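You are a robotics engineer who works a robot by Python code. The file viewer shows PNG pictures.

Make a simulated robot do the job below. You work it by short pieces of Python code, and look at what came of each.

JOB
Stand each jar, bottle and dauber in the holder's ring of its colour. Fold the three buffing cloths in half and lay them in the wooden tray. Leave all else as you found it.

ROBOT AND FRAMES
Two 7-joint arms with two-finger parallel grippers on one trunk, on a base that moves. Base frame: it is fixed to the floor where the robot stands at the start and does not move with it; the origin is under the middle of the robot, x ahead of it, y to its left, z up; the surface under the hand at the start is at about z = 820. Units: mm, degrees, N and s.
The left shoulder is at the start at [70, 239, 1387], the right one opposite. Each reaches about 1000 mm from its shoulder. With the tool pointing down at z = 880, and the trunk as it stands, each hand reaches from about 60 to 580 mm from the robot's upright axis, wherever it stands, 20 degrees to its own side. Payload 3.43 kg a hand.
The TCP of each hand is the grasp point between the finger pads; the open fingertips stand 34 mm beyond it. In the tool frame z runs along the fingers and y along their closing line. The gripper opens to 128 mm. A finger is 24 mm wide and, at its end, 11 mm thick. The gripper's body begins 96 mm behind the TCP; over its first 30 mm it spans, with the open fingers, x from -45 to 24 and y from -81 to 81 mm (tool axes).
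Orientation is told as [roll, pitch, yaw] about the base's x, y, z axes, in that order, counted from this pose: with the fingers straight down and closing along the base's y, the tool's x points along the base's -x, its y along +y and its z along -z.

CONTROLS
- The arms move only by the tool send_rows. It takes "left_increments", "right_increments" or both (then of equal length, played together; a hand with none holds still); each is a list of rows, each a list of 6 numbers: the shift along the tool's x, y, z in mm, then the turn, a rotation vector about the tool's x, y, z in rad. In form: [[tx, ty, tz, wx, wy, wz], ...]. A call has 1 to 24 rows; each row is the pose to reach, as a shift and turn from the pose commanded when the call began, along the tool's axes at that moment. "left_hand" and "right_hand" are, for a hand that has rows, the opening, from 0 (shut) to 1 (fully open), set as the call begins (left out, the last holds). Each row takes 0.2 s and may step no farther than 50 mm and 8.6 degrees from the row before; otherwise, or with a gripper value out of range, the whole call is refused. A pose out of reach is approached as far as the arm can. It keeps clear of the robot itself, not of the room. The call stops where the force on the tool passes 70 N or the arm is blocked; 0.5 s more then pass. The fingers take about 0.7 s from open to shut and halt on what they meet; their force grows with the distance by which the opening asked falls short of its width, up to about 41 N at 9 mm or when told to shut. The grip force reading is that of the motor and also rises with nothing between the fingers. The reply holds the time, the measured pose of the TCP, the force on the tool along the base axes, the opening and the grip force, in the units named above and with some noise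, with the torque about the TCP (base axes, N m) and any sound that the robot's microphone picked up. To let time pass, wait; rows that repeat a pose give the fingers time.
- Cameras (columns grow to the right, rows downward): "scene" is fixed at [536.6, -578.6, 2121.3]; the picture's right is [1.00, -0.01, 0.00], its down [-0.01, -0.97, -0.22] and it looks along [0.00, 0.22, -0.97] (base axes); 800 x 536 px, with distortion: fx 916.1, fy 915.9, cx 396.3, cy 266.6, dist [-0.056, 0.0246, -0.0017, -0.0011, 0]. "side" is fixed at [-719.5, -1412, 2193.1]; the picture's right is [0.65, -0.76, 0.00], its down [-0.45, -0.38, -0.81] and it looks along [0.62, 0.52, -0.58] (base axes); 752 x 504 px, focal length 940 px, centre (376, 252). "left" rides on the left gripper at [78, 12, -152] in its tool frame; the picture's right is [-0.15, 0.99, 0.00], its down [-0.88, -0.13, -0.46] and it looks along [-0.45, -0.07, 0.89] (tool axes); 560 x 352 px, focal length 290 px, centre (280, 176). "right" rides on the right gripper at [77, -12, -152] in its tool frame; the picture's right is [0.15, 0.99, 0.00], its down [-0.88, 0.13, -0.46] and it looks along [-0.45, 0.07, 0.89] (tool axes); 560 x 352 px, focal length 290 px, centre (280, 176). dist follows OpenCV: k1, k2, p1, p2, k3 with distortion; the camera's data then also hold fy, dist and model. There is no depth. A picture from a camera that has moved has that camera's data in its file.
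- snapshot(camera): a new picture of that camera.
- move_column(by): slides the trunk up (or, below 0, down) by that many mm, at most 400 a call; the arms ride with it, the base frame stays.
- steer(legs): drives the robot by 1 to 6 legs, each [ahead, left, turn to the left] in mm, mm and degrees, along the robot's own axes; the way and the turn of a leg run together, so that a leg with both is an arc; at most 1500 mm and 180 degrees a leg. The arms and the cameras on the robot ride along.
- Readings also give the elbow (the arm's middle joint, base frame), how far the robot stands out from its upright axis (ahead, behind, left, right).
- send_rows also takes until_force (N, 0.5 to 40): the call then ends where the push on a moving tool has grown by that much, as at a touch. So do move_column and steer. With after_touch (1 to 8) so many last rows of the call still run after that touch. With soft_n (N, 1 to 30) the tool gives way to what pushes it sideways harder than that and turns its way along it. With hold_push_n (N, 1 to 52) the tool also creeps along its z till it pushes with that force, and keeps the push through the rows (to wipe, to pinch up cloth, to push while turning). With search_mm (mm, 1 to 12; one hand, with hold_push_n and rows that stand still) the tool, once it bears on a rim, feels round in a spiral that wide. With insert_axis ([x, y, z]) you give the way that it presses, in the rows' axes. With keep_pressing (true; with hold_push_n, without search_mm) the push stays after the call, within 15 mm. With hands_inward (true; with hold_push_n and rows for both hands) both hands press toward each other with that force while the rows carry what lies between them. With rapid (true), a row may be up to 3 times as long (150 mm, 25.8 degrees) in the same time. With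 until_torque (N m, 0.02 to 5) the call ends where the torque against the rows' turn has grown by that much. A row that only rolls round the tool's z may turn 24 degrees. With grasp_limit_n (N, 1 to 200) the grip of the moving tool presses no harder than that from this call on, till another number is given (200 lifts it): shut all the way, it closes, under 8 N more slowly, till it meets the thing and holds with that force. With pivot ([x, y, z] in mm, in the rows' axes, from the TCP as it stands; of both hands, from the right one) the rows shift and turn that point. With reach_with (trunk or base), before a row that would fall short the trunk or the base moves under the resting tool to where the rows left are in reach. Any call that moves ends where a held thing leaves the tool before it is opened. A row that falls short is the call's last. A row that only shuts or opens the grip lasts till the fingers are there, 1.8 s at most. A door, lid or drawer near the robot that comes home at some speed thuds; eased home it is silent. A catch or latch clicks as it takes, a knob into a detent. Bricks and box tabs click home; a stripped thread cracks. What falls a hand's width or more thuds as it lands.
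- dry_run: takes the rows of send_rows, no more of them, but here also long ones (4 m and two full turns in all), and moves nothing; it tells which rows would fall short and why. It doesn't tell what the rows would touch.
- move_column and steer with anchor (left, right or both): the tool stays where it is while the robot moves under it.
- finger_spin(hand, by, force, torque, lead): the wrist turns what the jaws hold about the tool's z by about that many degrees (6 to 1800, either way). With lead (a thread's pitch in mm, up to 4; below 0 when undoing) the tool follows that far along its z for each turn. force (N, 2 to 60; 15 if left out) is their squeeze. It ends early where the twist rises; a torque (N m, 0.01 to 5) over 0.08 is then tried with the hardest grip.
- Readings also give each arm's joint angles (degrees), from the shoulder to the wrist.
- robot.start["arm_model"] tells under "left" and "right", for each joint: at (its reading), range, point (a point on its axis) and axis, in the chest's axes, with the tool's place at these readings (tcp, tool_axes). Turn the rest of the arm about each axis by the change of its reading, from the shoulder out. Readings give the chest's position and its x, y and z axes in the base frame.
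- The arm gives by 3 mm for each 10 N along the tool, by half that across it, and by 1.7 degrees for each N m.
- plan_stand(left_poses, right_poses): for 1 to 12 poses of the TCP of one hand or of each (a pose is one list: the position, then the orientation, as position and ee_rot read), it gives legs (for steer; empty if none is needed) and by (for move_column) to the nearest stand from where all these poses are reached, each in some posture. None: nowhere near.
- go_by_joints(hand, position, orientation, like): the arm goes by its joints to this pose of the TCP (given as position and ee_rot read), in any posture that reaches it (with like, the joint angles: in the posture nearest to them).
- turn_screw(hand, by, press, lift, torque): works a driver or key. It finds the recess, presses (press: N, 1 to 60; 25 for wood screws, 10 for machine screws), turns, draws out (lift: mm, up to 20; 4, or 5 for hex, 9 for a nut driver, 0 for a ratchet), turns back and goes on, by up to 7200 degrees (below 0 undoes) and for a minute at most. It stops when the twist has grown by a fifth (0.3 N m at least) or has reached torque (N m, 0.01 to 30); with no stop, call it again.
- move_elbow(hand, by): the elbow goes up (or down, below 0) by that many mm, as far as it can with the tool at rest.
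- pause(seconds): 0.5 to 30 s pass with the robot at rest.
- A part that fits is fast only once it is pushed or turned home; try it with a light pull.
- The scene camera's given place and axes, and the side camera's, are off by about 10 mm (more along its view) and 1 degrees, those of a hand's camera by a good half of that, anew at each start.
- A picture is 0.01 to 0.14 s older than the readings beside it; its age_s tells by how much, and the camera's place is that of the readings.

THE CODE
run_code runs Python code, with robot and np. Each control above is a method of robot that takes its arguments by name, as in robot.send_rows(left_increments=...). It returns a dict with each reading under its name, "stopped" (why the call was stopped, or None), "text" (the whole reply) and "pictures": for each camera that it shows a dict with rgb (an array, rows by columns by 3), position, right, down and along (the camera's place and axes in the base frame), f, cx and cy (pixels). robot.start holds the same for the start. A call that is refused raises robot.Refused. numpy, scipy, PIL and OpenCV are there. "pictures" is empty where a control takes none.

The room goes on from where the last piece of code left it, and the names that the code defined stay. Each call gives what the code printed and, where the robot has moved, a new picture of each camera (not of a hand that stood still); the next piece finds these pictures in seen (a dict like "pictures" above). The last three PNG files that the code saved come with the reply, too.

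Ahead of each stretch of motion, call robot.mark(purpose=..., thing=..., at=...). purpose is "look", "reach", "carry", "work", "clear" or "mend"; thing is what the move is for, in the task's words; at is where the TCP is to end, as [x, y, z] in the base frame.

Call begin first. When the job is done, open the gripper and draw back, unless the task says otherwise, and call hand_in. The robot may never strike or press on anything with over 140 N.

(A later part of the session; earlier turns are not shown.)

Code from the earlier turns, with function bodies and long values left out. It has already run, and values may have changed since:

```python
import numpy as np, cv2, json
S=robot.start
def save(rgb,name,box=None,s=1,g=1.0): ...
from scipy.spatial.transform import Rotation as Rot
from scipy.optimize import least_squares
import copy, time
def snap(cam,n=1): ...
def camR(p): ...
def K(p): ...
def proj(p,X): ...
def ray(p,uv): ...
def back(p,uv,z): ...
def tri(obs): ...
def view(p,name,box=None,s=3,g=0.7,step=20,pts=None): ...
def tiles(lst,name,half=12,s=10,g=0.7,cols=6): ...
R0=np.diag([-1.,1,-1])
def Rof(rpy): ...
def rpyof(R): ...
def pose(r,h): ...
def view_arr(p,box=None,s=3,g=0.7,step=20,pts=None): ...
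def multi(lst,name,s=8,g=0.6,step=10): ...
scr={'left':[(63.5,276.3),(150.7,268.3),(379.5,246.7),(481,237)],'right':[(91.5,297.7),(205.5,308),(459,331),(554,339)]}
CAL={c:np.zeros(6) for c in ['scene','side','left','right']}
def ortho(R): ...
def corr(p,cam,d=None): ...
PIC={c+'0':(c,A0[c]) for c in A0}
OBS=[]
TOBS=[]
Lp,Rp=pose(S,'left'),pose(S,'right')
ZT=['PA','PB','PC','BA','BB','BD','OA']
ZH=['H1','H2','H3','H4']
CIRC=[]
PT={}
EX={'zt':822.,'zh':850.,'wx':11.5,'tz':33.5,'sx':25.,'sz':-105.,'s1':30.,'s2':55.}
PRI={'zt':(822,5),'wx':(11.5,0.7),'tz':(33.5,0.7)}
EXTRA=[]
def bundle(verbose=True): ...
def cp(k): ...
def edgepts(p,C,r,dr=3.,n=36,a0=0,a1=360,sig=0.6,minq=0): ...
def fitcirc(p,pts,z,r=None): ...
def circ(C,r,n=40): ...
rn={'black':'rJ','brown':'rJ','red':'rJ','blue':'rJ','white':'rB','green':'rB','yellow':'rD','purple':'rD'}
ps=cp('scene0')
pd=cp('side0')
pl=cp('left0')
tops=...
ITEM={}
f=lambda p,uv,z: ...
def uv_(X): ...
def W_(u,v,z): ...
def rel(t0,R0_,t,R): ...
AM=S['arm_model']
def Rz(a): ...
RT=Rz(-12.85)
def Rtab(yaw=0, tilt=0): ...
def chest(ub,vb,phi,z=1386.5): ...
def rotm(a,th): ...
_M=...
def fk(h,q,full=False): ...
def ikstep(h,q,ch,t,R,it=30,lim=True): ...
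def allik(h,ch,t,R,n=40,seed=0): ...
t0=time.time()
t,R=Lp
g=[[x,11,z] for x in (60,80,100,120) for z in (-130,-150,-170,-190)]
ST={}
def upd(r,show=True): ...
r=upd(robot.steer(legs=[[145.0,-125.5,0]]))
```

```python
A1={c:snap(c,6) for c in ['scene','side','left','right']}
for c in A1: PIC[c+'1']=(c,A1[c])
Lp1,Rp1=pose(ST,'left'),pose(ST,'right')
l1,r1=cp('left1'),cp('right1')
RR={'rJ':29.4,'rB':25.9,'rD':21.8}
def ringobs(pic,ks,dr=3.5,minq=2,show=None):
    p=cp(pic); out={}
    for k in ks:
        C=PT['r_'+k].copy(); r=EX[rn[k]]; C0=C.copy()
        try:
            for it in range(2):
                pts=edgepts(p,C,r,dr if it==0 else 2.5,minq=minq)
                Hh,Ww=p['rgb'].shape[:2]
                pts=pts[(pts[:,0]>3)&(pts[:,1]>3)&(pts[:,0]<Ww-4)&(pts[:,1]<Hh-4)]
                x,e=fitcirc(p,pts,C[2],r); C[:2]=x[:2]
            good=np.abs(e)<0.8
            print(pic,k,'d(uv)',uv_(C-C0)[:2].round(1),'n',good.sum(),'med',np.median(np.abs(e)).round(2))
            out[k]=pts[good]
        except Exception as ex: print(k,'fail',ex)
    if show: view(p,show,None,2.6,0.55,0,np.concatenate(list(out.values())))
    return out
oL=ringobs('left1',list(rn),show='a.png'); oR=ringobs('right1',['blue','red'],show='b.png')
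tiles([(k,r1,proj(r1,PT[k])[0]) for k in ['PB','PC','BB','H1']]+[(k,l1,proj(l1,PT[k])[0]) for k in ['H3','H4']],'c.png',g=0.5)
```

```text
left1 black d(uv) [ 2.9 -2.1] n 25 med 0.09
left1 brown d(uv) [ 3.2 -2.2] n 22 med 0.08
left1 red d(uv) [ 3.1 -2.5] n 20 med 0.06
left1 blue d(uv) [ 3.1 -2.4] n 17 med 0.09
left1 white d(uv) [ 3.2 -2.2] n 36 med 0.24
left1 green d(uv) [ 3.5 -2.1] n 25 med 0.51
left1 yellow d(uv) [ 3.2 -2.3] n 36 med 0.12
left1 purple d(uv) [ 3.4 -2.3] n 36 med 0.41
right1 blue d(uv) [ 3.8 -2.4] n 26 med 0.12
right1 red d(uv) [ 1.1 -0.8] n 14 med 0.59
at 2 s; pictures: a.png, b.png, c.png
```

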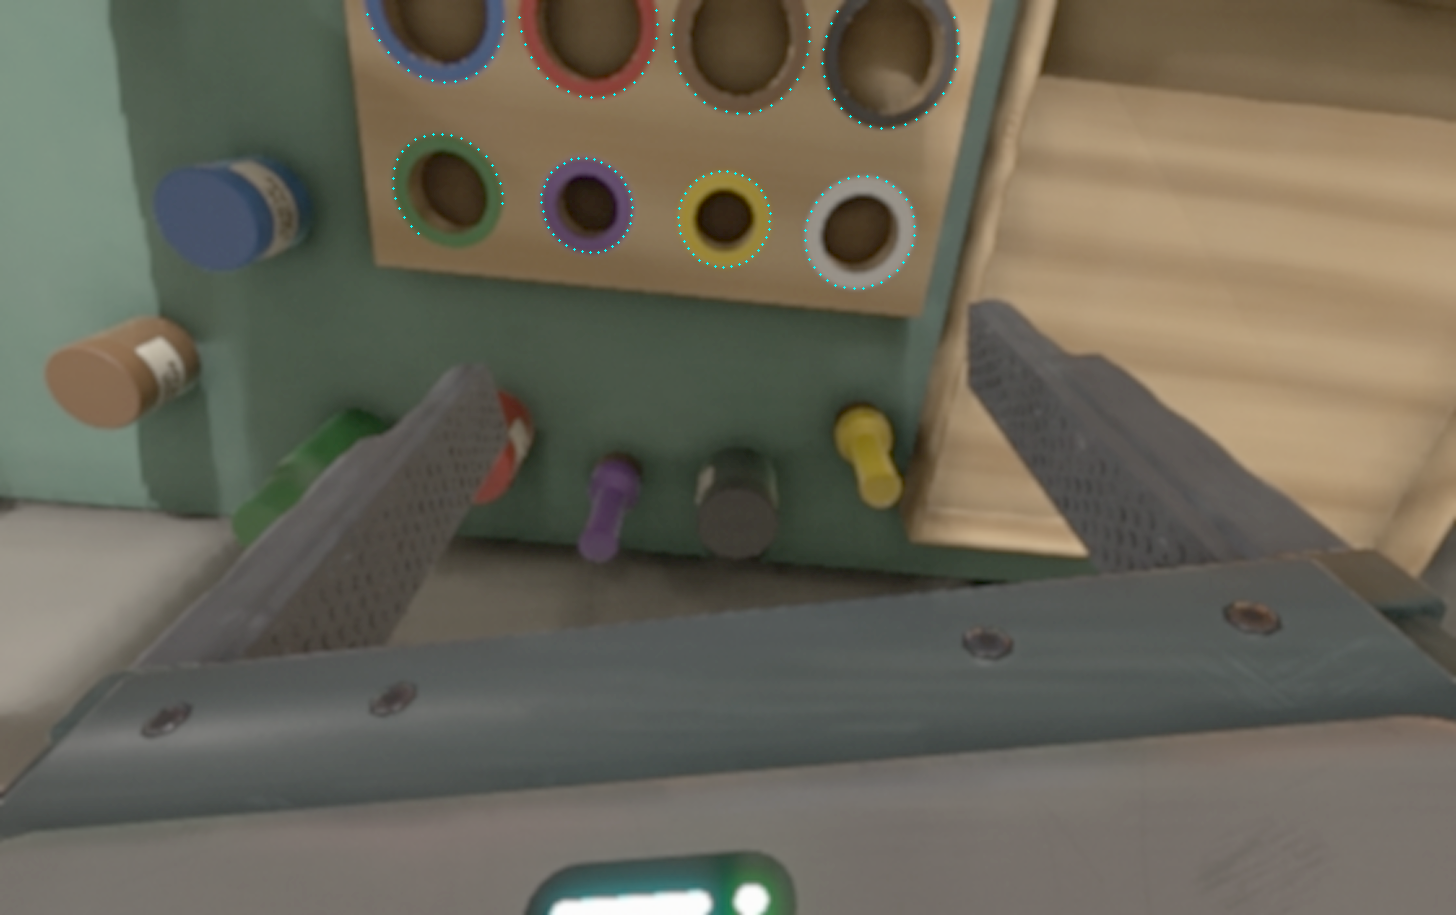

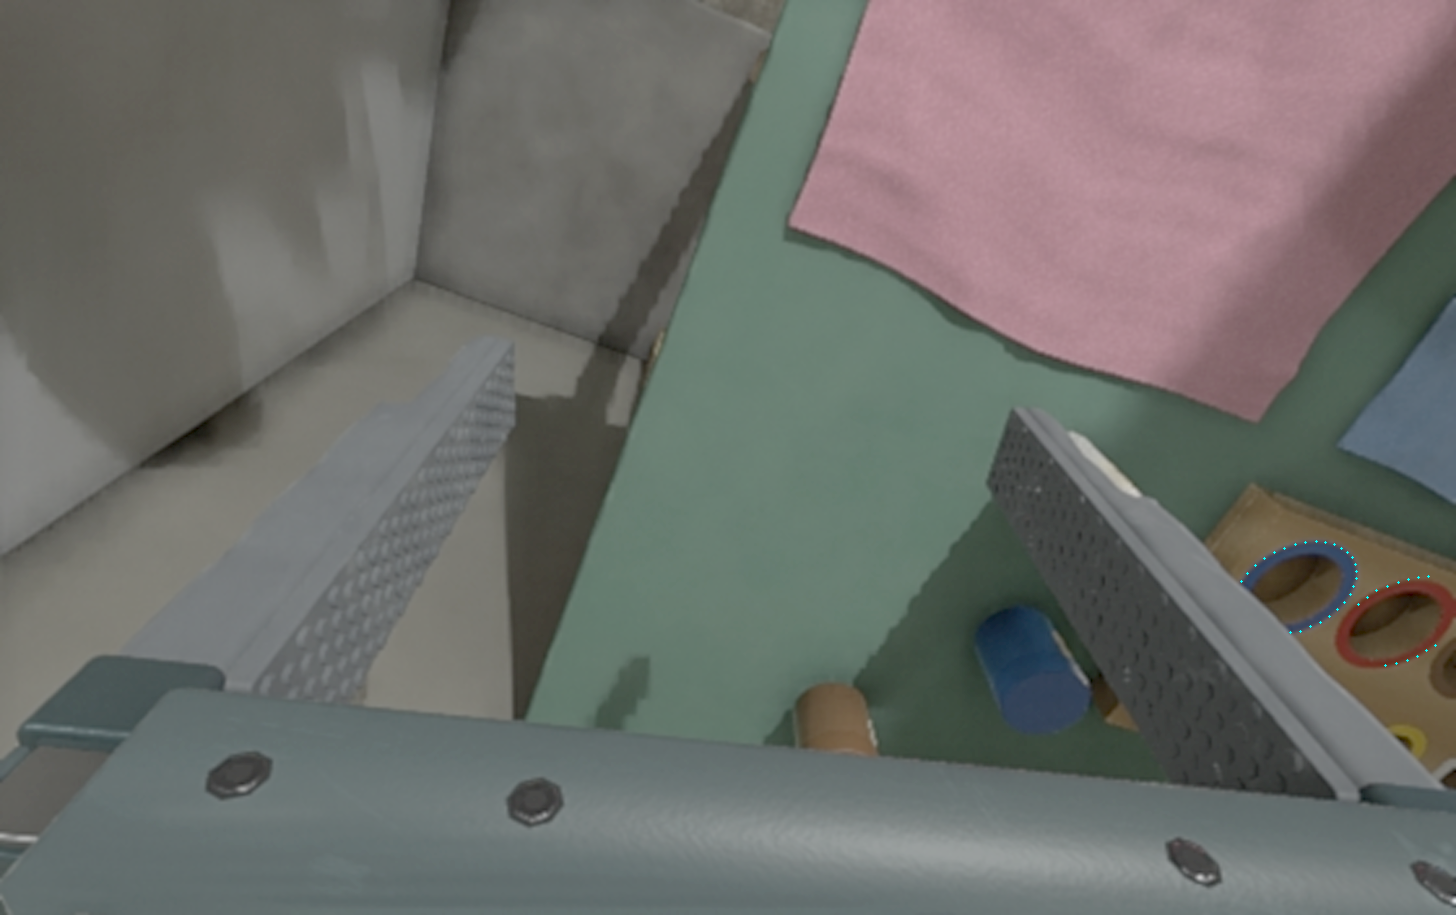

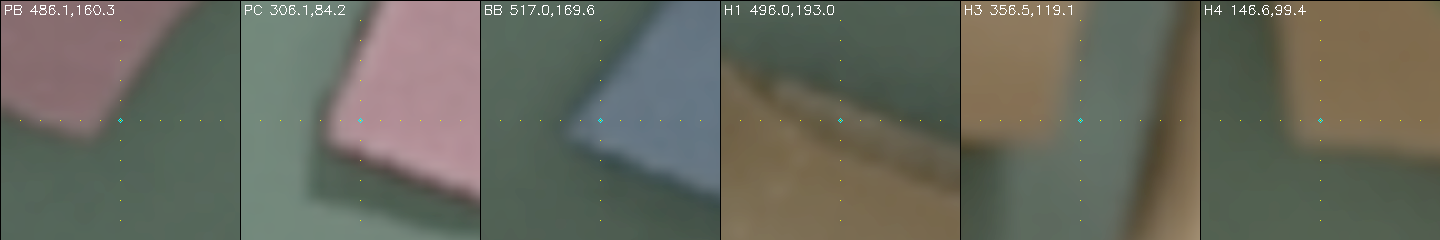

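```python
EX.update({'ox':2.5,'oy':-3.,'ot':0.}); PRI.update({'ox':(0,5),'oy':(0,5),'ot':(0,0.4)})
def odoT(E):
    R=Rz(E['ot']); c=np.array([650,-250,0.]); return R,c-R@c+np.array([E['ox'],E['oy'],0])
def movecam(p,R,t):
    q=dict(p); q['position']=R@p['position']+t
    for k in('right','down','along'): q[k]=R@p[k]
    return q
def cp(k,C=None,E=None):
    C=C or CAL; E=E or EX; c,p=PIC[k]
    if k in('left0','right0'): p=movecam(p,*odoT(E))
    return corr(p,c,C[c])
def bundle(verbose=True):
    names=sorted({o[1] for o in OBS}|{o[1] for o in CIRC})
    for n in names:
        if n not in PT: PT[n]=tri([(cp(o[0]),o[2]) for o in OBS if o[1]==n])[0]
    cams=list(CAL); ex=list(EX)
    used={o[0] for o in OBS}|{o[0] for o in CIRC}|{o[0] for o in TOBS}
    x0=np.r_[np.concatenate([CAL[c] for c in cams]),[EX[e] for e in ex],np.concatenate([PT[n] for n in names])]
    def un(x):
        return {c:x[6*i:6*i+6] for i,c in enumerate(cams)},dict(zip(ex,x[24:24+len(ex)])),dict(zip(names,x[24+len(ex):].reshape(-1,3)))
    def res(x,rep=False):
        C,E,X=un(x); pc={k:cp(k,C,E) for k in used}; r=[]; Ro,to=odoT(E)
        for c in cams:
            r+=list(C[c]/(np.array([10,10,18,1,1,1]) if c in('scene','side') else np.array([5,5,8,.7,.7,.7])))
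        for k,(m,s) in PRI.items(): r.append((E[k]-m)/s)
        for pic,n,uv,sg in OBS:
            e=proj(pc[pic],X[n])[0]-uv; r+=list(e/sg)
            if rep and np.abs(e).max()>1: print('  ',pic,n,e.round(1))
        for pic,(t,R),tp,uv,sg in TOBS:
            w=t+R@np.array([tp[0]*E['wx'],tp[1],E['tz']])
            if pic[-1]=='0' and not pic[-2].isdigit(): w=Ro@w+to
            e=proj(pc[pic],w)[0]-uv; r+=list(e/sg)
            if rep and np.abs(e).max()>1: print('  T',pic,tp,e.round(1))
        for h,(t,R) in [('left',Lp),('right',Rp)]:
            for y,uv,sg in zip([-E['s2'],-E['s1'],E['s1'],E['s2']],scr[h],[1,1,1,1.5]):
                e=proj(pc[h+'0'],Ro@(t+R@np.array([E['sx'],y,E['sz']]))+to)[0]-uv; r+=list(e/sg)
                if rep and np.abs(e).max()>1: print('  S',h,round(y),e.round(1))
        for pic,n,rn_,pts,sg in CIRC:
            p=pc[pic]; W=back(p,pts,X[n][2]); d=W[:,:2]-X[n][:2]; a=d/np.linalg.norm(d,axis=1)[:,None]
            Q=np.c_[X[n][:2]+a*E[rn_],np.full(len(a),X[n][2])]
            q=proj(p,Q); q2=proj(p,Q+np.c_[-a[:,1],a[:,0],0*a[:,0]]*0.1); tg=q2-q; tg/=np.linalg.norm(tg,axis=1)[:,None]
            e=(pts-q)[:,0]*tg[:,1]-(pts-q)[:,1]*tg[:,0]; r+=list(e/sg)
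            if rep and np.std(e)+abs(np.mean(e))>0.7: print('  C',pic,n,np.mean(e).round(2),np.std(e).round(2))
        for n in ZT: r.append((X[n][2]-E['zt'])/1.5)
        for n in ZH: r.append((X[n][2]-E['zh'])/0.5)
        for f in EXTRA: r+=list(f(C,E,X))
        return np.array(r)
    s=least_squares(res,x0,loss='soft_l1',f_scale=2.,max_nfev=15)
    C,E,X=un(s.x); CAL.update(C); EX.update(E); PT.update(X)
    if verbose:
        res(s.x,True); cov=np.sqrt(np.diag(np.linalg.pinv(s.jac.T@s.jac))); Cs,Es,Xs=un(cov)
        print('cost',round(s.cost,1),len(s.fun))
        for c in cams: print(c,C[c].round(2),Cs[c].round(2))
        print({k:(round(float(v),1),round(float(Es[k]),1)) for k,v in E.items()})
        for n in names:
            if n[1]=='_': print(n,uv_(X[n]).round(1),Xs[n].round(1))
for k,pts in oL.items(): CIRC.append(('left1','r_'+k,rn[k],pts[::3],0.7))
CIRC.append(('right1','r_blue','rJ',oR['blue'][::3],0.7))
OBS+=[('right1','PB',(483.4,162.4),.6),('right1','PC',(302.6,86.4),.6),('right1','BB',(513.4,171.2),.6),('left1','H3',(354,121.6),.6),('left1','H4',(144.2,101.8),.6)]
# item tops
EX.update({'zJ':872.,'zB':923.,'zD':900.5,'tJ':22.3,'tB':15.5,'tD':9.2})
kind={k:v[1] for k,v in rn.items()}
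ps=cp('scene0'); pd=cp('side0')
for k in ITEM:
    C=ITEM[k]; pts=edgepts(ps,C,EX['t'+kind[k]],2.,a0=-60,a1=140,n=14); x,e=fitcirc(ps,pts,C[2])
    PT['i_'+k]=C+np.array([2.5,-3,0]); CIRC.append(('scene0','i_'+k,'t'+kind[k],pts[np.abs(e)<0.8],0.6))
    if k!='yellow': OBS.append(('side0','i_'+k,tops[k][1],1.0))
EXTRA.append(lambda C,E,X:[(X['i_'+k][2]-E['z'+kind[k]])/0.3 for k in rn])
bundle()
l1=cp('left1'); ap=[]
for k in ['blue','brown','black','yellow','purple','green']:
    C=PT['i_'+k]; pts=edgepts(l1,C,EX['t'+kind[k]],3.,a0=-100,a1=70,n=14); x,e=fitcirc(l1,pts,C[2],EX['t'+kind[k]]); print(k,(x[:2]-C[:2]).round(1),np.median(abs(e)).round(2)); ap+=list(proj(l1,circ(C,EX['t'+kind[k]],20)))
view(l1,'a.png',(0,40,380,240),4,0.55,0,ap)
```

```text
T scene0 (-1, -74) [-0.6 -1.1]
  T scene0 (-1, 64) [-0.5  1.6]
cost 38.3 533
scene [ 7.63 -1.43  9.72  0.72 -1.12 -0.28] [4.93 5.   2.1  0.22 0.23 0.11]
side [ 3.11 -2.4   4.98  0.25  0.36 -0.65] [5.94 6.16 5.12 0.17 0.16 0.16]
left [ 1.48  7.23 -4.24  0.26  0.19  0.99] [0.42 0.72 0.84 0.17 0.12 0.09]
right [-10.35  -4.8    3.66   0.19  -0.2   -0.38] [0.55 0.7  0.83 0.17 0.13 0.09]
{'zt': (821.8, 1.3), 'zh': (843.0, 1.3), 'wx': (11.3, 0.2), 'tz': (33.5, 0.7), 'sx': (21.4, 1.1), 'sz': (-103.5, 1.2), 's1': (29.3, 0.6), 's2': (53.3, 1.0), 'rJ': (29.3, 0.1), 'rB': (25.9, 0.1), 'rD': (21.7, 0.1), 'zr': (843.7, 1.2), 'ox': (2.6, 0.4), 'oy': (-3.0, 0.4), 'ot': (0.0, 0.1), 'zJ': (871.9, 2.6), 'zB': (923.2, 2.8), 'zD': (900.7, 4.5), 'tJ': (22.3, 0.2), 'tB': (15.6, 0.3), 'tD': (9.3, 0.3)}
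i_black [915.2 -13.8 871.9] [1.2 1.1 2.6]
i_blue [ 780.6 -264.2  871.9] [0.8 0.7 2.6]
i_brown [ 869.2 -338.3  871.9] [1.  0.7 2.6]
i_green [ 909.2 -233.9  923.2] [1.1 0.8 2.8]
i_purple [916.6 -83.5 900.7] [1.5 1.3 4.5]
i_red [ 893.7 -155.7  871.9] [1.1 0.8 2.6]
i_white [ 674.9 -301.4  923.2] [0.7 0.7 2.8]
i_yellow [870.9  51.1 900.7] [1.5 1.8 4.5]
r_black [687.1  30.9 843.7] [0.7 0.6 1.2]
r_blue [ 687.2 -164.   843.7] [0.6 0.5 1.2]
r_brown [687.2 -34.  843.7] [0.7 0.5 1.2]
r_green [ 763.3 -163.8  843.7] [0.7 0.5 1.2]
r_purple [763.1 -98.9 843.7] [0.7 0.5 1.2]
r_red [687.1 -99.  843.7] [0.6 0.5 1.2]
r_white [763.1  30.9 843.7] [0.8 0.6 1.2]
r_yellow [763.  -34.  843.7] [0.7 0.5 1.2]
blue [0.1 2. ] 0.08
brown [-0.8  2.3] 0.25
black [-1.6  1.4] 0.32
yellow [-0.8  0.8] 0.17
purple [-0.8  1.2] 0.08
green [1.5 1.7] 0.25
at 2 s; pictures: a.png
```

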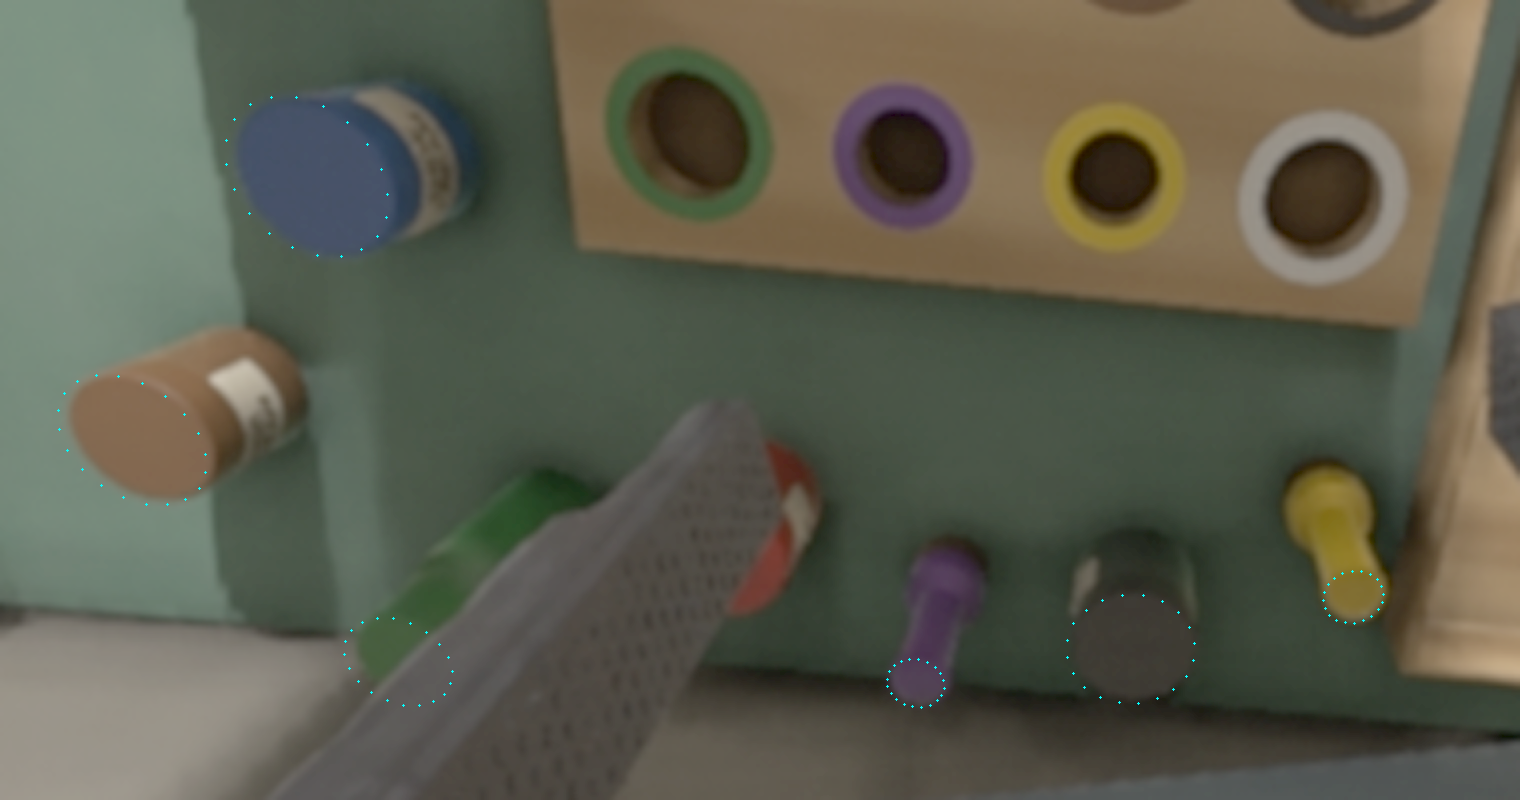

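```python
for k,(a0,a1) in {'blue':(-170,20),'brown':(-150,40),'black':(-90,90),'yellow':(-80,90),'purple':(-100,70)}.items():
    C=PT['i_'+k]-np.array([0,0,2.]); pts=edgepts(l1,C,EX['t'+kind[k]],2.5,a0=a0,a1=a1,n=12); x,e=fitcirc(l1,pts,C[2]); print(k,x.round(1),np.median(abs(e)).round(2))
    CIRC.append(('left1','i_'+k,'t'+kind[k],pts[np.abs(e)<0.7],0.7))
bundle()
def curch(): return np.array(ST['chest position']),ortho(np.array(ST['chest axes']).T)
ch=curch()
for h in('left','right'):
    T,R=fk(h,ST[h+'_joint angles']); print(h,(ch[1]@T+ch[0]).round(1),ST[h+'_position'])
def simpath(h,q,wps,ch,show=True,n=8):
    T,R=fk(h,q); t0=ch[1]@T+ch[0]; R0_=ch[1]@R; out=[]
    for nm,t,R in wps:
        rv=Rot.from_matrix(R0_.T@R).as_rotvec(); mx=-1e9;me=0
        for s in np.linspace(0,1,n+1)[1:]:
            q,e,pts=ikstep(h,q,ch,t0+(t-t0)*s,R0_@Rot.from_rotvec(rv*s).as_matrix()); mx=max(mx,uv_(pts[3])[1]); me=max(me,e)
        t0,R0_=t,R
        if show: print(f"  {nm}: q={q.round(0).tolist()} elbow={uv_(pts[3]).round(0).tolist()} maxv={mx:.0f} err={me:.0f}")
    return q
seqL=[('orange',W_(495,345,855),Rtab(90)),('lift',W_(495,345,1030),Rtab(90)),('tray far',W_(840,345,980),Rtab(90,15)),('tray',W_(715,345,862),Rtab(90,30)),('up',W_(650,345,980),Rtab(90,15)),('blue',W_(495,60,855),Rtab(90)),('lift',W_(495,60,1030),Rtab(90)),('tray far',W_(840,345,980),Rtab(90,15)),('tray',W_(715,345,862),Rtab(90,30)),('up',W_(650,345,980),Rtab(90,15)),('pink',W_(495,-235,855),Rtab(90))]
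o=allik('left',ch,W_(495,320,1000),Rtab(90),120); o.sort(key=lambda a:a[1][1])
for q,e in o[::4]: print(q.round(0),e.round(0))
```

```text
blue [ 703.1 -429.9   22.3] 0.04
brown [ 772.6 -522.3   21.5] 0.09
black [ 889.6 -216.4   21.4] 0.17
yellow [ 860.7 -142.8    9.4] 0.18
purple [ 875.2 -284.5    9.5] 0.15
  T scene0 (-1, -74) [-0.8 -1.2]
  T scene0 (-1, 64) [-0.6  1.6]
cost 44.0 591
scene [ 9.09 -0.58  9.97  0.68 -1.06 -0.31] [4.31 4.5  2.   0.2  0.2  0.1 ]
side [ 5.01 -5.03  5.65  0.33  0.4  -0.75] [5.76 5.86 5.01 0.16 0.15 0.14]
left [ 1.52  7.18 -4.38  0.28  0.2   0.98] [0.39 0.67 0.83 0.16 0.11 0.09]
right [-10.39  -4.84   3.57   0.2   -0.22  -0.39] [0.54 0.67 0.83 0.16 0.12 0.09]
{'zt': (821.8, 1.3), 'zh': (843.1, 1.2), 'wx': (11.3, 0.2), 'tz': (33.5, 0.7), 'sx': (21.3, 1.1), 'sz': (-103.5, 1.2), 's1': (29.3, 0.5), 's2': (53.4, 1.0), 'rJ': (29.3, 0.1), 'rB': (25.8, 0.1), 'rD': (21.7, 0.1), 'zr': (843.8, 1.2), 'ox': (2.6, 0.4), 'oy': (-2.9, 0.4), 'ot': (0.0, 0.1), 'zJ': (869.0, 1.3), 'zB': (922.3, 2.8), 'zD': (898.3, 1.4), 'tJ': (22.2, 0.2), 'tB': (15.6, 0.3), 'tD': (9.3, 0.2)}
i_black [915.6 -13.  869. ] [1.  0.6 1.3]
i_blue [ 781.1 -263.6  869.1] [0.6 0.5 1.3]
i_brown [ 869.6 -337.9  869. ] [0.8 0.6 1.3]
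i_green [ 909.3 -233.8  922.3] [1.1 0.7 2.8]
i_purple [917.1 -82.8 898.4] [0.8 0.5 1.3]
i_red [ 894.3 -155.   869. ] [0.8 0.6 1.3]
i_white [ 675.  -301.2  922.3] [0.7 0.7 2.8]
i_yellow [871.3  52.1 898.3] [0.9 0.6 1.4]
r_black [687.1  30.9 843.9] [0.6 0.5 1.2]
r_blue [ 687.2 -164.   843.8] [0.6 0.5 1.2]
r_brown [687.2 -34.  843.9] [0.6 0.5 1.2]
r_green [ 763.3 -163.8  843.8] [0.6 0.5 1.2]
r_purple [763.1 -98.9 843.8] [0.6 0.5 1.2]
r_red [687.1 -99.  843.9] [0.6 0.5 1.2]
r_white [763.1  30.9 843.9] [0.7 0.6 1.2]
r_yellow [763.  -34.1 843.9] [0.7 0.5 1.2]
left [ 743.3 -198.  1056.5] [746.7, -200.6, 1054.6]
right [ 517.5 -611.1 1009.8] [521.0, -614.0, 1007.2]
[107. -22. 142. 132. -68. -46. -35.] [ 604.  111. 1479.]
[110. -18. 147. 132. 113.  41. 142.] [ 601.  137. 1500.]
[ -60.  145.    9.  132. -119.   29.   -7.] [ 448.  463. 1539.]
[  16.   48.  -23.  132.   57. -115.  126.] [ 227.  483. 1110.]
[  16.   48.  -23.  132. -123.  115.  -54.] [ 227.  484. 1110.]
[  17.   49.  -25.  132.   58. -113.  128.] [ 228.  490. 1119.]
[  19.   51.  -27.  132.   59. -111.  129.] [ 229.  500. 1131.]
[  21.   53.  -31.  132.   60. -108.  131.] [ 230.  510. 1145.]
[-66. 130.  25. 132.  68. -47. 159.] [ 382.  529. 1476.]
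[  29.   60.  -44.  132. -116.  100.  -45.] [ 239.  537. 1193.]
[ 110.   55. -147.  132. -111.   53.  -24.] [ 360.  546. 1449.]
[ 108.   56. -144.  132. -111.   55.  -25.] [ 353.  550. 1439.]
[ 45.  65. -65. 132.  66. -90. 140.] [ 256.  559. 1250.]
[ 70.  67. -95. 132.  68. -78. 145.] [ 282.  570. 1316.]
at 2 s; pictures: none, as the robot has not moved
```

```python
def swivel(h,ch,t,R,q0,n=60,step=6):
    # walk the self-motion manifold without limits
    q,e,pts=ikstep(h,q0,ch,t,R,200,lim=False); out=[]; prev=None
    if e>2: return out
    for i in range(n):
        T,Rt,P_,ax=fk(h,q,True); J=np.r_[np.cross(ax,T-P_).T/300,ax.T]; nv=np.linalg.svd(J)[2][-1]
        if prev is not None and nv@prev<0: nv=-nv
        prev=nv; q,e,pts=ikstep(h,q+nv*step,ch,t,R,10,lim=False); out.append(((q+180)%360-180,uv_(pts[3])))
    return out
def flip(q): q=q.copy(); q[4]=(q[4]+360)%360-180; q[5]=-q[5]; q[6]=(q[6]+360)%360-180; return q
def marg(h,q): rg=_M[h][5]; return min((q-rg[:,0]).min(),(rg[:,1]-q).min())
keys=[('orange',W_(495,345,855),Rtab(90)),('orange+40',W_(495,345,895),Rtab(90)),('lift',W_(520,345,1000),Rtab(90,30)),('tray far',W_(840,345,980),Rtab(90,30)),('tray',W_(715,345,862),Rtab(90,30)),('blue',W_(495,60,855),Rtab(90)),('blue lift',W_(520,60,1000),Rtab(90,30)),('pink',W_(495,-235,855),Rtab(90)),('pink lift',W_(520,-235,1000),Rtab(90,30))]
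for dz in (73,):
  c2=(ch[0]+np.array([3.4,-2.6,dz-2]),ch[1])
  for nm,t,R in keys:
    o=swivel('left',c2,t,R,np.array([16,48,-23,110,57,-100,126.]),110,12)
    o=[(q if q[5]<0 else flip(q),e) for q,e in o if abs(q[1])<90]
    o=[a for a in o if a[1][1]<420 and a[0][1]>-23 and abs(a[0][2])<147 and a[0][5]>-115]; o.sort(key=lambda a:a[1][1])
    print(nm)
    for q,e in o[::max(1,len(o)//6)]: print('   ',e.round(0),q.round(0),'m',round(marg('left',q)),'flipped m',round(marg('left',flip(q))))
```

```text
orange
    [ 322.   56. 1061.] [  12.  -20.   45.  107.  -23. -100.   29.] m 3 flipped m 3
    [ 267.  101. 1038.] [   5.  -12.   32.  107.  -13. -104.   42.] m 11 flipped m -3
    [ 242.  129. 1032.] [   2.   -7.   26.  107.   -7. -106.   49.] m 9 flipped m -9
    [ 219.  159. 1029.] [  -0.   -2.   21.  107.   -2. -106.   56.] m 9 flipped m -14
    [ 183.  227. 1034.] [  -3.    9.   10.  107.   10. -105.   70.] m 10 flipped m -6
    [ 162.  299. 1054.] [  -4.   20.   -1.  107.   20. -101.   84.] m 14 flipped m 4
orange+40
    [ 341.   50. 1069.] [  14.  -22.   46.  113.  -26. -106.   25.] m 1 flipped m 1
    [ 305.   77. 1051.] [   9.  -16.   38.  113.  -20. -109.   33.] m 6 flipped m 4
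    [ 605.  112. 1350.] [ 78. -22. 134. 113. -54. -53. -31.] m 1 flipped m 1
    [ 254.  129. 1034.] [   3.   -7.   27.  113.   -9. -112.   47.] m 3 flipped m -7
    [ 614.  151. 1381.] [ 83. -16. 143. 113. -54. -45. -38.] m 4 flipped m 4
    [ 211.  191. 1030.] [  -0.    3.   16.  113.    3. -113.   62.] m 2 flipped m -13
    [ 170.  296. 1052.] [  -3.   19.    1.  113.   20. -109.   83.] m 6 flipped m 4
    [ 163.  401. 1107.] [ -1.  36. -16. 113.  35. -99. 103.] m 16 flipped m 16
lift
    [ 327.   46. 1065.] [  12.  -22.   52.  132.    4. -110.   25.] m 1 flipped m -12
    [ 257.   88. 1039.] [   3.  -14.   40.  132.   12. -108.   40.] m 7 flipped m -4
    [ 611.  137. 1370.] [ 81. -18. 134. 132. -30. -88. -55.] m 5 flipped m 5
    [ 617.  173. 1402.] [ 86. -13. 140. 132. -31. -84. -62.] m 7 flipped m 7
    [ 137.  218. 1036.] [ -9.   8.  20. 132.  25. -97.  70.] m 12 flipped m 9
    [  96.  304. 1066.] [-13.  22.  11. 132.  30. -89.  86.] m 12 flipped m 12
tray far
    [ 507.   84. 1176.] [ 43. -23.  52.  81. -21. -78.  34.] m 0 flipped m 0
    [ 474.  120. 1136.] [ 36. -16.  36.  81. -12. -81.  46.] m 7 flipped m -4
    [ 620.  149. 1440.] [ 91. -17. 142.  81. -55. -39. -19.] m 5 flipped m 5
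    [ 428.  199. 1102.] [ 30.  -2.  14.  81.   4. -83.  64.] m 21 flipped m -12
    [ 403.  270. 1102.] [ 29.   9.  -2.  81.  15. -80.  78.] m 32 flipped m -1
    [ 388.  354. 1132.] [ 32.  22. -22.  81.  28. -74.  94.] m 41 flipped m 12
    [ 391.  415. 1181.] [ 39.  32. -43.  81.  38. -66. 108.] m 49 flipped m 22
tray
    [ 404.   69. 1095.] [ 24. -21.  50.  89.  -6. -75.  28.] m 2 flipped m -10
    [ 353.  111. 1062.] [ 17. -13.  34.  89.   2. -75.  42.] m 10 flipped m -14
    [ 603.  142. 1337.] [ 76. -17. 139.  89. -31. -52. -39.] m 6 flipped m 6
    [ 295.  195. 1043.] [ 11.   1.  13.  89.  12. -73.  63.] m 24 flipped m -4
    [ 268.  269. 1051.] [  9.  13.  -2.  89.  19. -69.  78.] m 36 flipped m 3
    [ 260.  365. 1089.] [ 13.  28. -22.  89.  27. -61.  97.] m 51 flipped m 11
blue
    [ 164.    2. 1058.] [ -13.  -19.   -9.  112.  -21. -101.   78.] m 4 flipped m 4
    [ 168.  120. 1030.] [  -8.   -2.  -25.  112.   -5. -106.  100.] m 9 flipped m -11
    [ 230.  265. 1044.] [   6.   17.  -48.  112.   16. -103.  129.] m 12 flipped m 0
    [ 553.  322. 1297.] [  71.   14. -136.  112.   46.  -56. -162.] m 10 flipped m 11
    [ 331.  356. 1105.] [ 26.  27. -76. 112.  32. -92. 154.] m 18 flipped m 16
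    [ 476.  372. 1220.] [  56.   24. -115.  112.   44.  -71. -179.] m -7 flipped m 28
    [ 416.  380. 1169.] [ 44.  27. -99. 112.  40. -81. 170.] m 2 flipped m 24
blue lift
    [  99.   -9. 1072.] [-23. -18. -17. 138. -18. -89.  76.] m 5 flipped m 2
    [ 121.  141. 1034.] [-13.   3. -32. 138. -14. -97. 103.] m 6 flipped m -2
    [ 599.  268. 1384.] [  84.    5. -146.  138.   19.  -86. -127.] m 1 flipped m 1
    [ 555.  338. 1321.] [  74.   16. -134.  138.   17.  -91. -144.] m 6 flipped m 1
    [ 508.  375. 1268.] [  65.   23. -122.  138.   15.  -95. -157.] m 6 flipped m -1
    [ 473.  389. 1234.] [  58.   27. -114.  138.   13.  -97. -166.] m 6 flipped m -3
pink
    [ 243.  -11. 1065.] [  -1.  -20.  -54.   84.  -13. -100.  131.] m 3 flipped m -3
    [ 320.   53. 1061.] [  13.  -13.  -71.   84.    8. -101.  149.] m 10 flipped m -8
    [ 348.   69. 1067.] [ 18. -12. -76.  84.  15. -99. 156.] m 11 flipped m -1
    [ 533.   80. 1209.] [  54.  -17. -119.   84.   56.  -73. -168.] m 4 flipped m 6
    [ 521.   87. 1192.] [  51.  -15. -115.   84.   53.  -76. -171.] m 1 flipped m 8
    [ 418.   94. 1098.] [ 30. -11. -90.  84.  30. -94. 170.] m 2 flipped m 12
    [ 435.   97. 1109.] [ 33. -11. -94.  84.  34. -92. 173.] m -1 flipped m 12
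    [ 463.   99. 1130.] [  38.  -11. -100.   84.   40.  -88.  178.] m -6 flipped m 12
pink lift
    [ 155.  -42. 1078.] [-14. -22. -61. 107. -43. -92. 121.] m 1 flipped m 1
    [ 227.   12. 1054.] [  -1.  -16.  -70.  107.  -32. -102.  134.] m 7 flipped m 7
    [ 558.   61. 1255.] [  61.  -20. -117.  107.   34. -100. -148.] m 3 flipped m 3
    [ 368.   75. 1075.] [  22.  -12.  -88.  107.   -8. -112.  162.] m 3 flipped m -8
    [ 401.   83. 1090.] [  27.  -12.  -92.  107.   -2. -112.  170.] m 2 flipped m -14
    [ 433.   88. 1109.] [  33.  -12.  -96.  107.    4. -112.  177.] m -5 flipped m -12
at 2 s; pictures: none, as the robot has not moved
```

```python
def curch():
    R=ortho(np.array(ST['chest axes']).T); return np.array(ST['chest position'])+np.array([3.4,-2.7,-2.2]),R
ch=curch()
BODY=np.array([[x,y,z] for x,y,z in [(12,75,34),(-12,75,34),(12,-75,34),(-12,-75,34),(24,81,-96),(-45,30,-96),(24,-81,-96),(-24,81,-96),(-24,-81,-96),(103,25,-165),(103,-25,-165),(45,0,-236),(-45,0,-236),(0,45,-236),(0,-45,-236)]],float)
def jpath(h,q0,q1,ch,n=21):
    Ts=[];B=[];E=[]
    for s in np.linspace(0,1,n):
        T,R,P_,ax=fk(h,q0+(q1-q0)*s,True); T=ch[1]@T+ch[0]; R=ch[1]@R; Ts.append(T); B.append(uv_(T+BODY@R.T)); E.append(uv_(ch[1]@P_[3]+ch[0]))
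    Ts=np.array(Ts);B=np.concatenate(B);E=np.array(E); d=Ts[-1]-Ts[0]; s=np.clip((Ts-Ts[0])@d/(d@d),0,1)
    dev=np.linalg.norm(Ts-Ts[0]-s[:,None]*d,axis=1).max()
    return dict(dev=round(dev),sink=round(min(Ts[0,2],Ts[-1,2])-Ts[:,2].min()),umax=round(B[:,0].max()),vmax=round(B[:,1].max()),vmin=round(B[:,1].min()),zmin=round(B[:,2].min()),ev=round(E[:,1].max()))
qL=np.array(ST['left_joint angles'])
def findq(h,ch,t,R,ev,q0):
    o=swivel(h,ch,t,R,q0,130,8); o=[(q if q[5]<0 else flip(q),e) for q,e in o if abs(q[1])<90 and abs(q[2])<90]
    if not o: return None,None
    return min(o,key=lambda a:abs(a[1][1]-ev))
for (u,v,z,tilt) in [(560,280,980,30),(600,280,1020,45),(650,280,1050,60),(700,280,1100,75),(520,300,1000,45),(500,300,930,20),(560,280,1100,60),(750,280,1000,45)]:
    q,e=findq('left',ch,W_(u,v,z),Rtab(90,tilt),200,np.array([0,5,10,120,10,-100,70.]))
    if q is not None: print((u,v,z,tilt),q.round(0),e.round(0),jpath('left',qL,q,ch),jpath('left',qL,flip(q),ch))
```

```text
(560, 280, 980, 30) [  -1.    6.    9.  138.   17. -108.   79.] [201. 208. 958.] {'dev': 411, 'sink': 0, 'umax': 889, 'vmax': 325, 'vmin': -342, 'zmin': 913, 'ev': 251} {'dev': 156, 'sink': 0, 'umax': 816, 'vmax': 325, 'vmin': -241, 'zmin': 913, 'ev': 251}
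(600, 280, 1020, 45) [ -2.   4.  11. 140.  20. -95.  77.] [200. 196. 957.] {'dev': 423, 'sink': 0, 'umax': 875, 'vmax': 325, 'vmin': -347, 'zmin': 943, 'ev': 251} {'dev': 182, 'sink': 0, 'umax': 816, 'vmax': 325, 'vmin': -264, 'zmin': 943, 'ev': 251}
(650, 280, 1050, 60) [ -3.   6.   8. 136.  22. -75.  79.] [190. 209. 958.] {'dev': 404, 'sink': 0, 'umax': 876, 'vmax': 325, 'vmin': -341, 'zmin': 968, 'ev': 251} {'dev': 190, 'sink': 2, 'umax': 816, 'vmax': 325, 'vmin': -275, 'zmin': 968, 'ev': 251}
(700, 280, 1100, 75) [  0.   4.   8. 132.  25. -60.  75.] [215. 198. 958.] {'dev': 414, 'sink': 0, 'umax': 880, 'vmax': 325, 'vmin': -343, 'zmin': 1007, 'ev': 251} {'dev': 213, 'sink': 5, 'umax': 835, 'vmax': 325, 'vmin': -292, 'zmin': 1002, 'ev': 251}
(520, 300, 1000, 45) [-15.   8.  19. 145.  29. -88.  76.] [ 98. 203. 968.] {'dev': 399, 'sink': 0, 'umax': 852, 'vmax': 345, 'vmin': -340, 'zmin': 923, 'ev': 252} {'dev': 195, 'sink': 0, 'umax': 816, 'vmax': 345, 'vmin': -267, 'zmin': 923, 'ev': 252}
(500, 300, 930, 20) [  -7.    7.   13.  136.   17. -111.   75.] [158. 206. 959.] {'dev': 392, 'sink': 0, 'umax': 903, 'vmax': 345, 'vmin': -339, 'zmin': 872, 'ev': 251} {'dev': 149, 'sink': 0, 'umax': 816, 'vmax': 345, 'vmin': -235, 'zmin': 872, 'ev': 251}
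(560, 280, 1100, 60) [ -8.   6.  18. 152.  30. -87.  80.] [151. 204. 960.] {'dev': 439, 'sink': 0, 'umax': 824, 'vmax': 325, 'vmin': -345, 'zmin': 1007, 'ev': 251} {'dev': 218, 'sink': 5, 'umax': 816, 'vmax': 325, 'vmin': -274, 'zmin': 1004, 'ev': 251}
(750, 280, 1000, 45) [ 13.   2.   4. 116.  13. -86.  78.] [315. 203. 976.] {'dev': 415, 'sink': 0, 'umax': 959, 'vmax': 325, 'vmin': -339, 'zmin': 923, 'ev': 251} {'dev': 154, 'sink': 0, 'umax': 902, 'vmax': 325, 'vmin': -251, 'zmin': 923, 'ev': 251}
at 2 s; pictures: none, as the robot has not moved
```

```python
t=W_(610,300,965); R=Rtab(90,28)
q,e=findq('left',ch,t,R,262,np.array([0,5,10,120,10,-100,70.])); qf=flip(q); print(qf.round(0),e.round(0),jpath('left',qL,qf,ch))
assert marg('left',qf)>4
fl=lambda a:[float(x) for x in a]
robot.mark(purpose='reach',thing='orange buffing cloth (left hand goes to wait there, clear of the holder)',at=fl(t))
r=upd(robot.go_by_joints(hand='left',position=fl(t),orientation=fl(rpyof(R)),like=fl(qf))); print(r['text'][:300])
```

```text
[   4.   11.    5.  128. -161.  105.  -97.] [235. 251. 968.] {'dev': 119, 'sink': 0, 'umax': 816, 'vmax': 345, 'vmin': -216, 'zmin': 900, 'ev': 260}
Traceback (most recent call last):
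  File "code20", line 4, in <module>
    assert marg('left',qf)>4
           ^^^^^^^^^^^^^^^^^
AssertionError
at 2 s; pictures: none, as the robot has not moved
```

```python
t=W_(610,290,965); R=Rtab(90,28)
q,e=findq('left',ch,t,R,300,np.array([0,5,10,120,10,-100,70.])); qf=flip(q); print(qf.round(0),e.round(0),jpath('left',qL,qf,ch))
assert marg('left',qf)>4 and e[1]<315
fl=lambda a:[float(x) for x in a]
robot.mark(purpose='reach',thing='orange buffing cloth (left hand goes to wait there, clear of the holder)',at=fl(t))
r=upd(robot.go_by_joints(hand='left',position=fl(t),orientation=fl(rpyof(R)),like=fl(qf))); print(r['text'][:300])
```

```text
[   4.   19.   -3.  129. -158.  102.  -86.] [221. 301. 982.] {'dev': 101, 'sink': 0, 'umax': 816, 'vmax': 335, 'vmin': -195, 'zmin': 900, 'ev': 301}
t=8.0 stopped=None
 left: uvz=[610.1, 289.9, 964.7] rot=[-28.1, 0.1, 77.3] F=[-0.3, -0.3, -0.4] w=128.0 gf=0.1 q=[4.3, 22.1, -5.9, 128.8, -156.0, 99.5, -81.8] elbow=[213.0, 325.0, 992.0]
 right: uvz=[644.7, -483.2, 1006.8] rot=[0.1, 0.1, 0.2] F=[0.2, -0.1, 0.0] w=128.0 gf=0.1 q=[-3.9, 84.8, -17.7, 126.1, -107.4, 75.9, -141.1] elbow=[418.0, -719.0, 1336.0]
 chest=[151.3, -130.3, 1386.4]
t: 8.0
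left_position: [659.3, 147.0, 964.7]
left_ee_rot: [-28.1, 0.1, 77.3]
left_force: [-0.3, -0.3, -0.4]
left_moment: [0.06, -0.07, 0.01]
left_grip_width: 128.0
left_grip_force: 0.1
left_joint angles: [4.3, 22.1, -5.9, 128.8, -156.0, 99.5, -81.8]
left_elbow: [280.0, 269.0, 992.0]
right_position: [
at 8 s; pictures: scene, left, side
```

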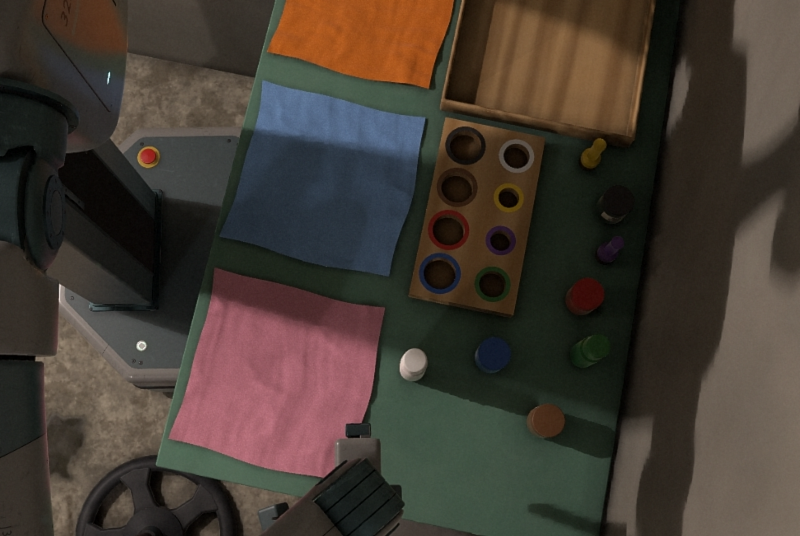

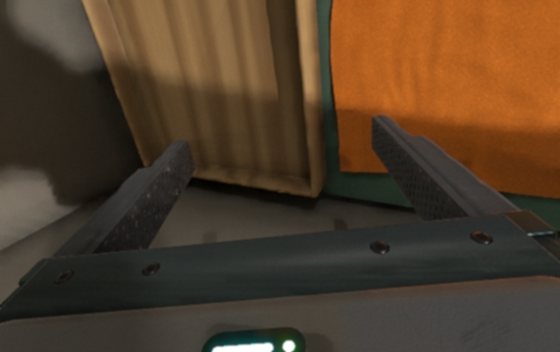

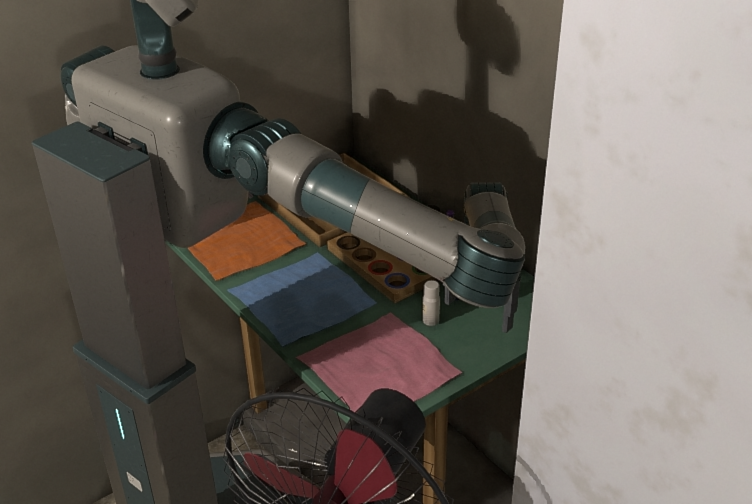

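```python
from scipy.spatial.transform import Slerp
LOG=[]
def curve(pts,rad=40.):
    pts=[np.array(p,float) for p in pts]; out=[pts[0]]
    for i in range(1,len(pts)-1):
        a,b,c=pts[i-1],pts[i],pts[i+1]; la,lc=np.linalg.norm(a-b),np.linalg.norm(c-b)
        if la<1e-6 or lc<1e-6: continue
        r_=rad[i-1] if hasattr(rad,'__len__') else rad
        ra=min(r_,la*(0.5 if i>1 else 1)); rc=min(r_,lc*(0.5 if i<len(pts)-2 else 1))
        p0=b+(a-b)/la*ra; p2=b+(c-b)/lc*rc
        for s in np.linspace(0,1,15): out.append((1-s)**2*p0+2*s*(1-s)*b+s*s*p2)
    out.append(pts[-1]); return np.array(out)
def profile(n,ramp=3):
    w=np.minimum(np.minimum(np.arange(1,n+1),np.arange(n,0,-1))-0.4,ramp)/ramp; return np.cumsum(w)/w.sum()
def sample(C,s):
    d=np.r_[0,np.cumsum(np.linalg.norm(np.diff(C,axis=0),axis=1))]
    if d[-1]<1e-6: return np.repeat(C[:1],len(s),0)
    return np.stack([np.interp(s*d[-1],d,C[:,k]) for k in range(3)],1)
def plan(h,wps,R1=None,vmax=40.,rad=40.,n=None,rs=(0,1),ramp=3):
    t0,R0_=pose(ST,h); R1=R0_ if R1 is None else R1
    C=curve([t0]+list(wps),rad); L=np.linalg.norm(np.diff(C,axis=0),axis=1).sum()
    rv=Rot.from_matrix(R0_.T@R1).as_rotvec(); ang=np.degrees(np.linalg.norm(rv))
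    for k in ([n] if n else range(1,25)):
        s=profile(k,ramp); sr=np.clip((s-rs[0])/(rs[1]-rs[0]),0,1)
        if np.diff(np.r_[0,s]).max()*L<=vmax and np.diff(np.r_[0,sr]).max()*ang<=8.2: break
    return [(p,R0_@Rot.from_rotvec(rv*a).as_matrix()) for p,a in zip(sample(C,s),sr)]
def rows(h,ps_):
    t0,R0_=pose(ST,h); return [fl(rel(t0,R0_,t,R)) for t,R in ps_]
def send(left=None,right=None,show=True,**kw):
    a={}
    if left is not None: a['left_increments']=rows('left',left)
    if right is not None: a['right_increments']=rows('right',right)
    before=copy.deepcopy(ST); r=robot.send_rows(**a,**kw); upd(r,False)
    LOG.append((before,left,right,copy.deepcopy(ST)))
    if show:
        print(f"t={r['t']} stopped={r['stopped']} chest z={r['chest position'][2]}",{k:r[k] for k in r if k not in S})
        for h,p in(('left',left),('right',right)):
            if p is not None: print(f"  {h}: uvz={uv_(r[h+'_position']).round(1).tolist()} err={uv_(np.array(r[h+'_position'])-p[-1][0]).round(1).tolist()} rot={r[h+'_ee_rot']} F={r[h+'_force']} M={r[h+'_moment']} w={r[h+'_grip_width']} gf={r[h+'_grip_force']}\n     q={r[h+'_joint angles']} elbow={uv_(r[h+'_elbow']).round(0).tolist()}")
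    return r
def dry(left=None,right=None):
    a={}
    if left is not None: a['left_increments']=rows('left',left)
    if right is not None: a['right_increments']=rows('right',right)
    t=robot.dry_run(**a)['text']; return t
RD=Rtab(0)
def at(X,z): return np.array([X[0],X[1],z],float)
X=PT['i_blue']
p=plan('right',[at(X,990),at(X,930)],RD,rad=55,rs=(0,0.8))
print(len(p),dry(right=p))
robot.mark(purpose='reach',thing='blue jar',at=fl(at(X,882)))
r=send(right=p,right_hand=0.48)
```

```text
11 every row is in reach
t=11.5 stopped=None chest z=1386.0 {"right joints allow a turn about the tool's z of": [310.0, -50.0]}
  right: uvz=[779.3, -263.1, 931.7] err=[-1.8, 0.5, 1.7] rot=[-0.1, -0.1, -12.8] F=[0.0, 0.2, 0.0] M=[-0.03, -0.01, 0.01] w=61.2 gf=0.1
     q=[39.8, 44.6, -51.5, 103.7, -122.9, 96.0, -121.7] elbow=[575.0, -535.0, 1151.0]
at 12 s; pictures: scene, right, side
```

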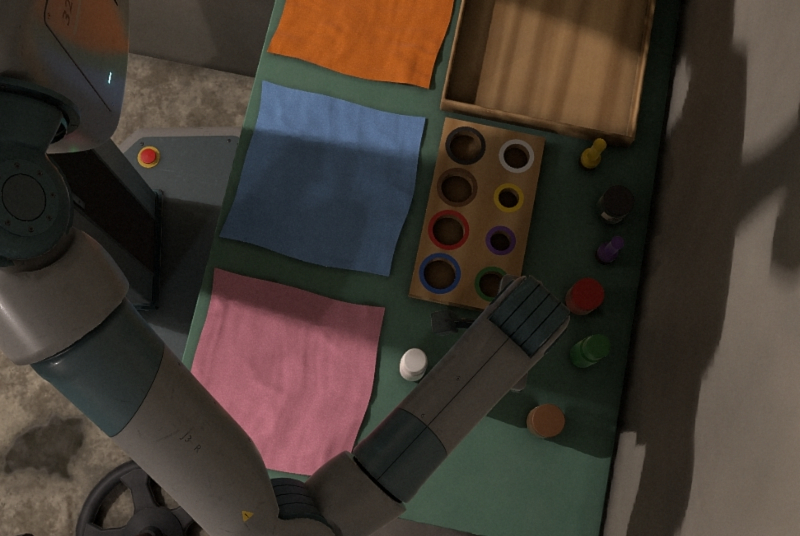

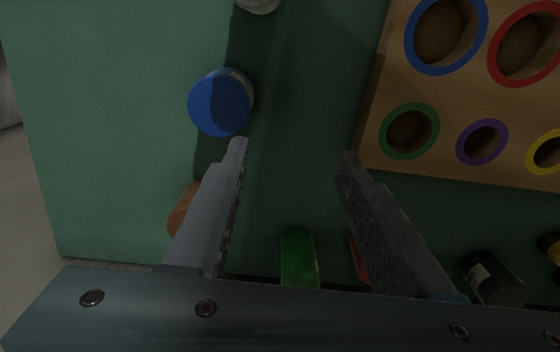

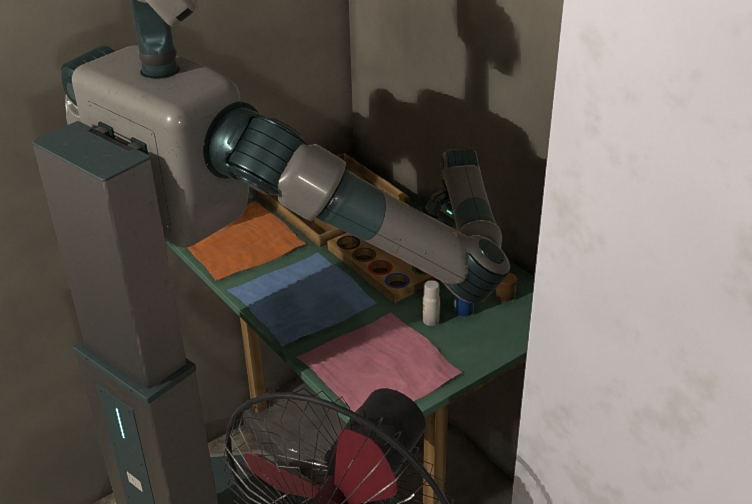

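```python
print([uv_(t).round(0).tolist() for t,R in p]); print(r['text'][-400:])
A2={c:snap(c,5) for c in ['scene','side','right']}
for c in A2: PIC[c+'2']=(c,A2[c])
r2=cp('right2')
C=back(r2,(218,104),869.)[0]
for it in range(2):
    pts=edgepts(r2,C,22.2,3.5,a0=-150,a1=40,n=24); x,e=fitcirc(r2,pts,869.); C[:2]=x[:2]
print('blue now',uv_(C).round(1),x[2].round(1),np.median(abs(e)).round(2),'was',uv_(PT['i_blue']).round(1))
blue_new=C.copy(); bluepts=pts[abs(e)<0.7]
o2=ringobs('right2',['blue','red','green','purple','yellow'],dr=3)
ap=list(proj(r2,circ(C,22.2,24)))
for k in rn:
    if k!='blue': ap+=list(proj(r2,circ(PT['i_'+k],EX['t'+kind[k]],20)))+list(proj(r2,circ(at(PT['i_'+k],821),{'J':21.5,'B':17.3,'D':12.5}[kind[k]],20)))
    ap+=list(proj(r2,circ(PT['r_'+k],EX[rn[k]],20)))
view(r2,'a.png',None,2.6,0.55,0,ap)
s2=cp('scene2'); ap=[]
for k in rn: ap+=list(proj(s2,circ(PT['i_'+k],EX['t'+kind[k]],20)))+list(proj(s2,circ(PT['r_'+k],EX[rn[k]],20)))
view(s2,'b.png',(390,105,660,450),3.5,0.55,0,ap)
d2=cp('side2'); view(d2,'c.png',(400,230,540,340),7,0.6,0,list(proj(d2,circ(at(C,821),21.5,20)))+list(proj(d2,circ(at(PT['i_blue'],821),21.5,20))))
```

```text
[[649.0, -477.0, 1006.0], [659.0, -460.0, 1005.0], [676.0, -434.0, 1003.0], [695.0, -403.0, 1001.0], [714.0, -372.0, 998.0], [733.0, -341.0, 996.0], [753.0, -310.0, 993.0], [771.0, -280.0, 982.0], [780.0, -266.0, 957.0], [781.0, -264.0, 937.0], [781.0, -264.0, 930.0]]
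9.8, 44.6, -51.5, 103.7, -122.9, 96.0, -121.7]
right_elbow: [442.0, -650.0, 1151.0]
right joints allow a turn about the tool's z of: [310.0, -50.0]
trunk travel left (down, up): [-867.0, 73.0]
robot x, y, heading: [150.0, -129.5, 0.2]
stands out: [610.0, 300.0, 470.0, 610.0]
chest position: [152.5, -129.2, 1386.0]
chest axes: [[1.0, 0.0025, -0.0029], [-0.0024, 1.0, 0.0004], [0.0029, -0.0004, 1.0]]
blue now [ 759.1 -320.1  869. ] 22.4 0.12 was [ 781.1 -263.6  869.1]
right2 blue d(uv) [1.1 0.1] n 26 med 0.23
right2 red d(uv) [ 1.2 -0.1] n 22 med 0.13
right2 green d(uv) [ 0.9 -0.3] n 36 med 0.18
right2 purple d(uv) [1.  0.2] n 36 med 0.08
right2 yellow d(uv) [1.2 0.4] n 19 med 0.19
at 12 s; pictures: a.png, b.png, c.png
```

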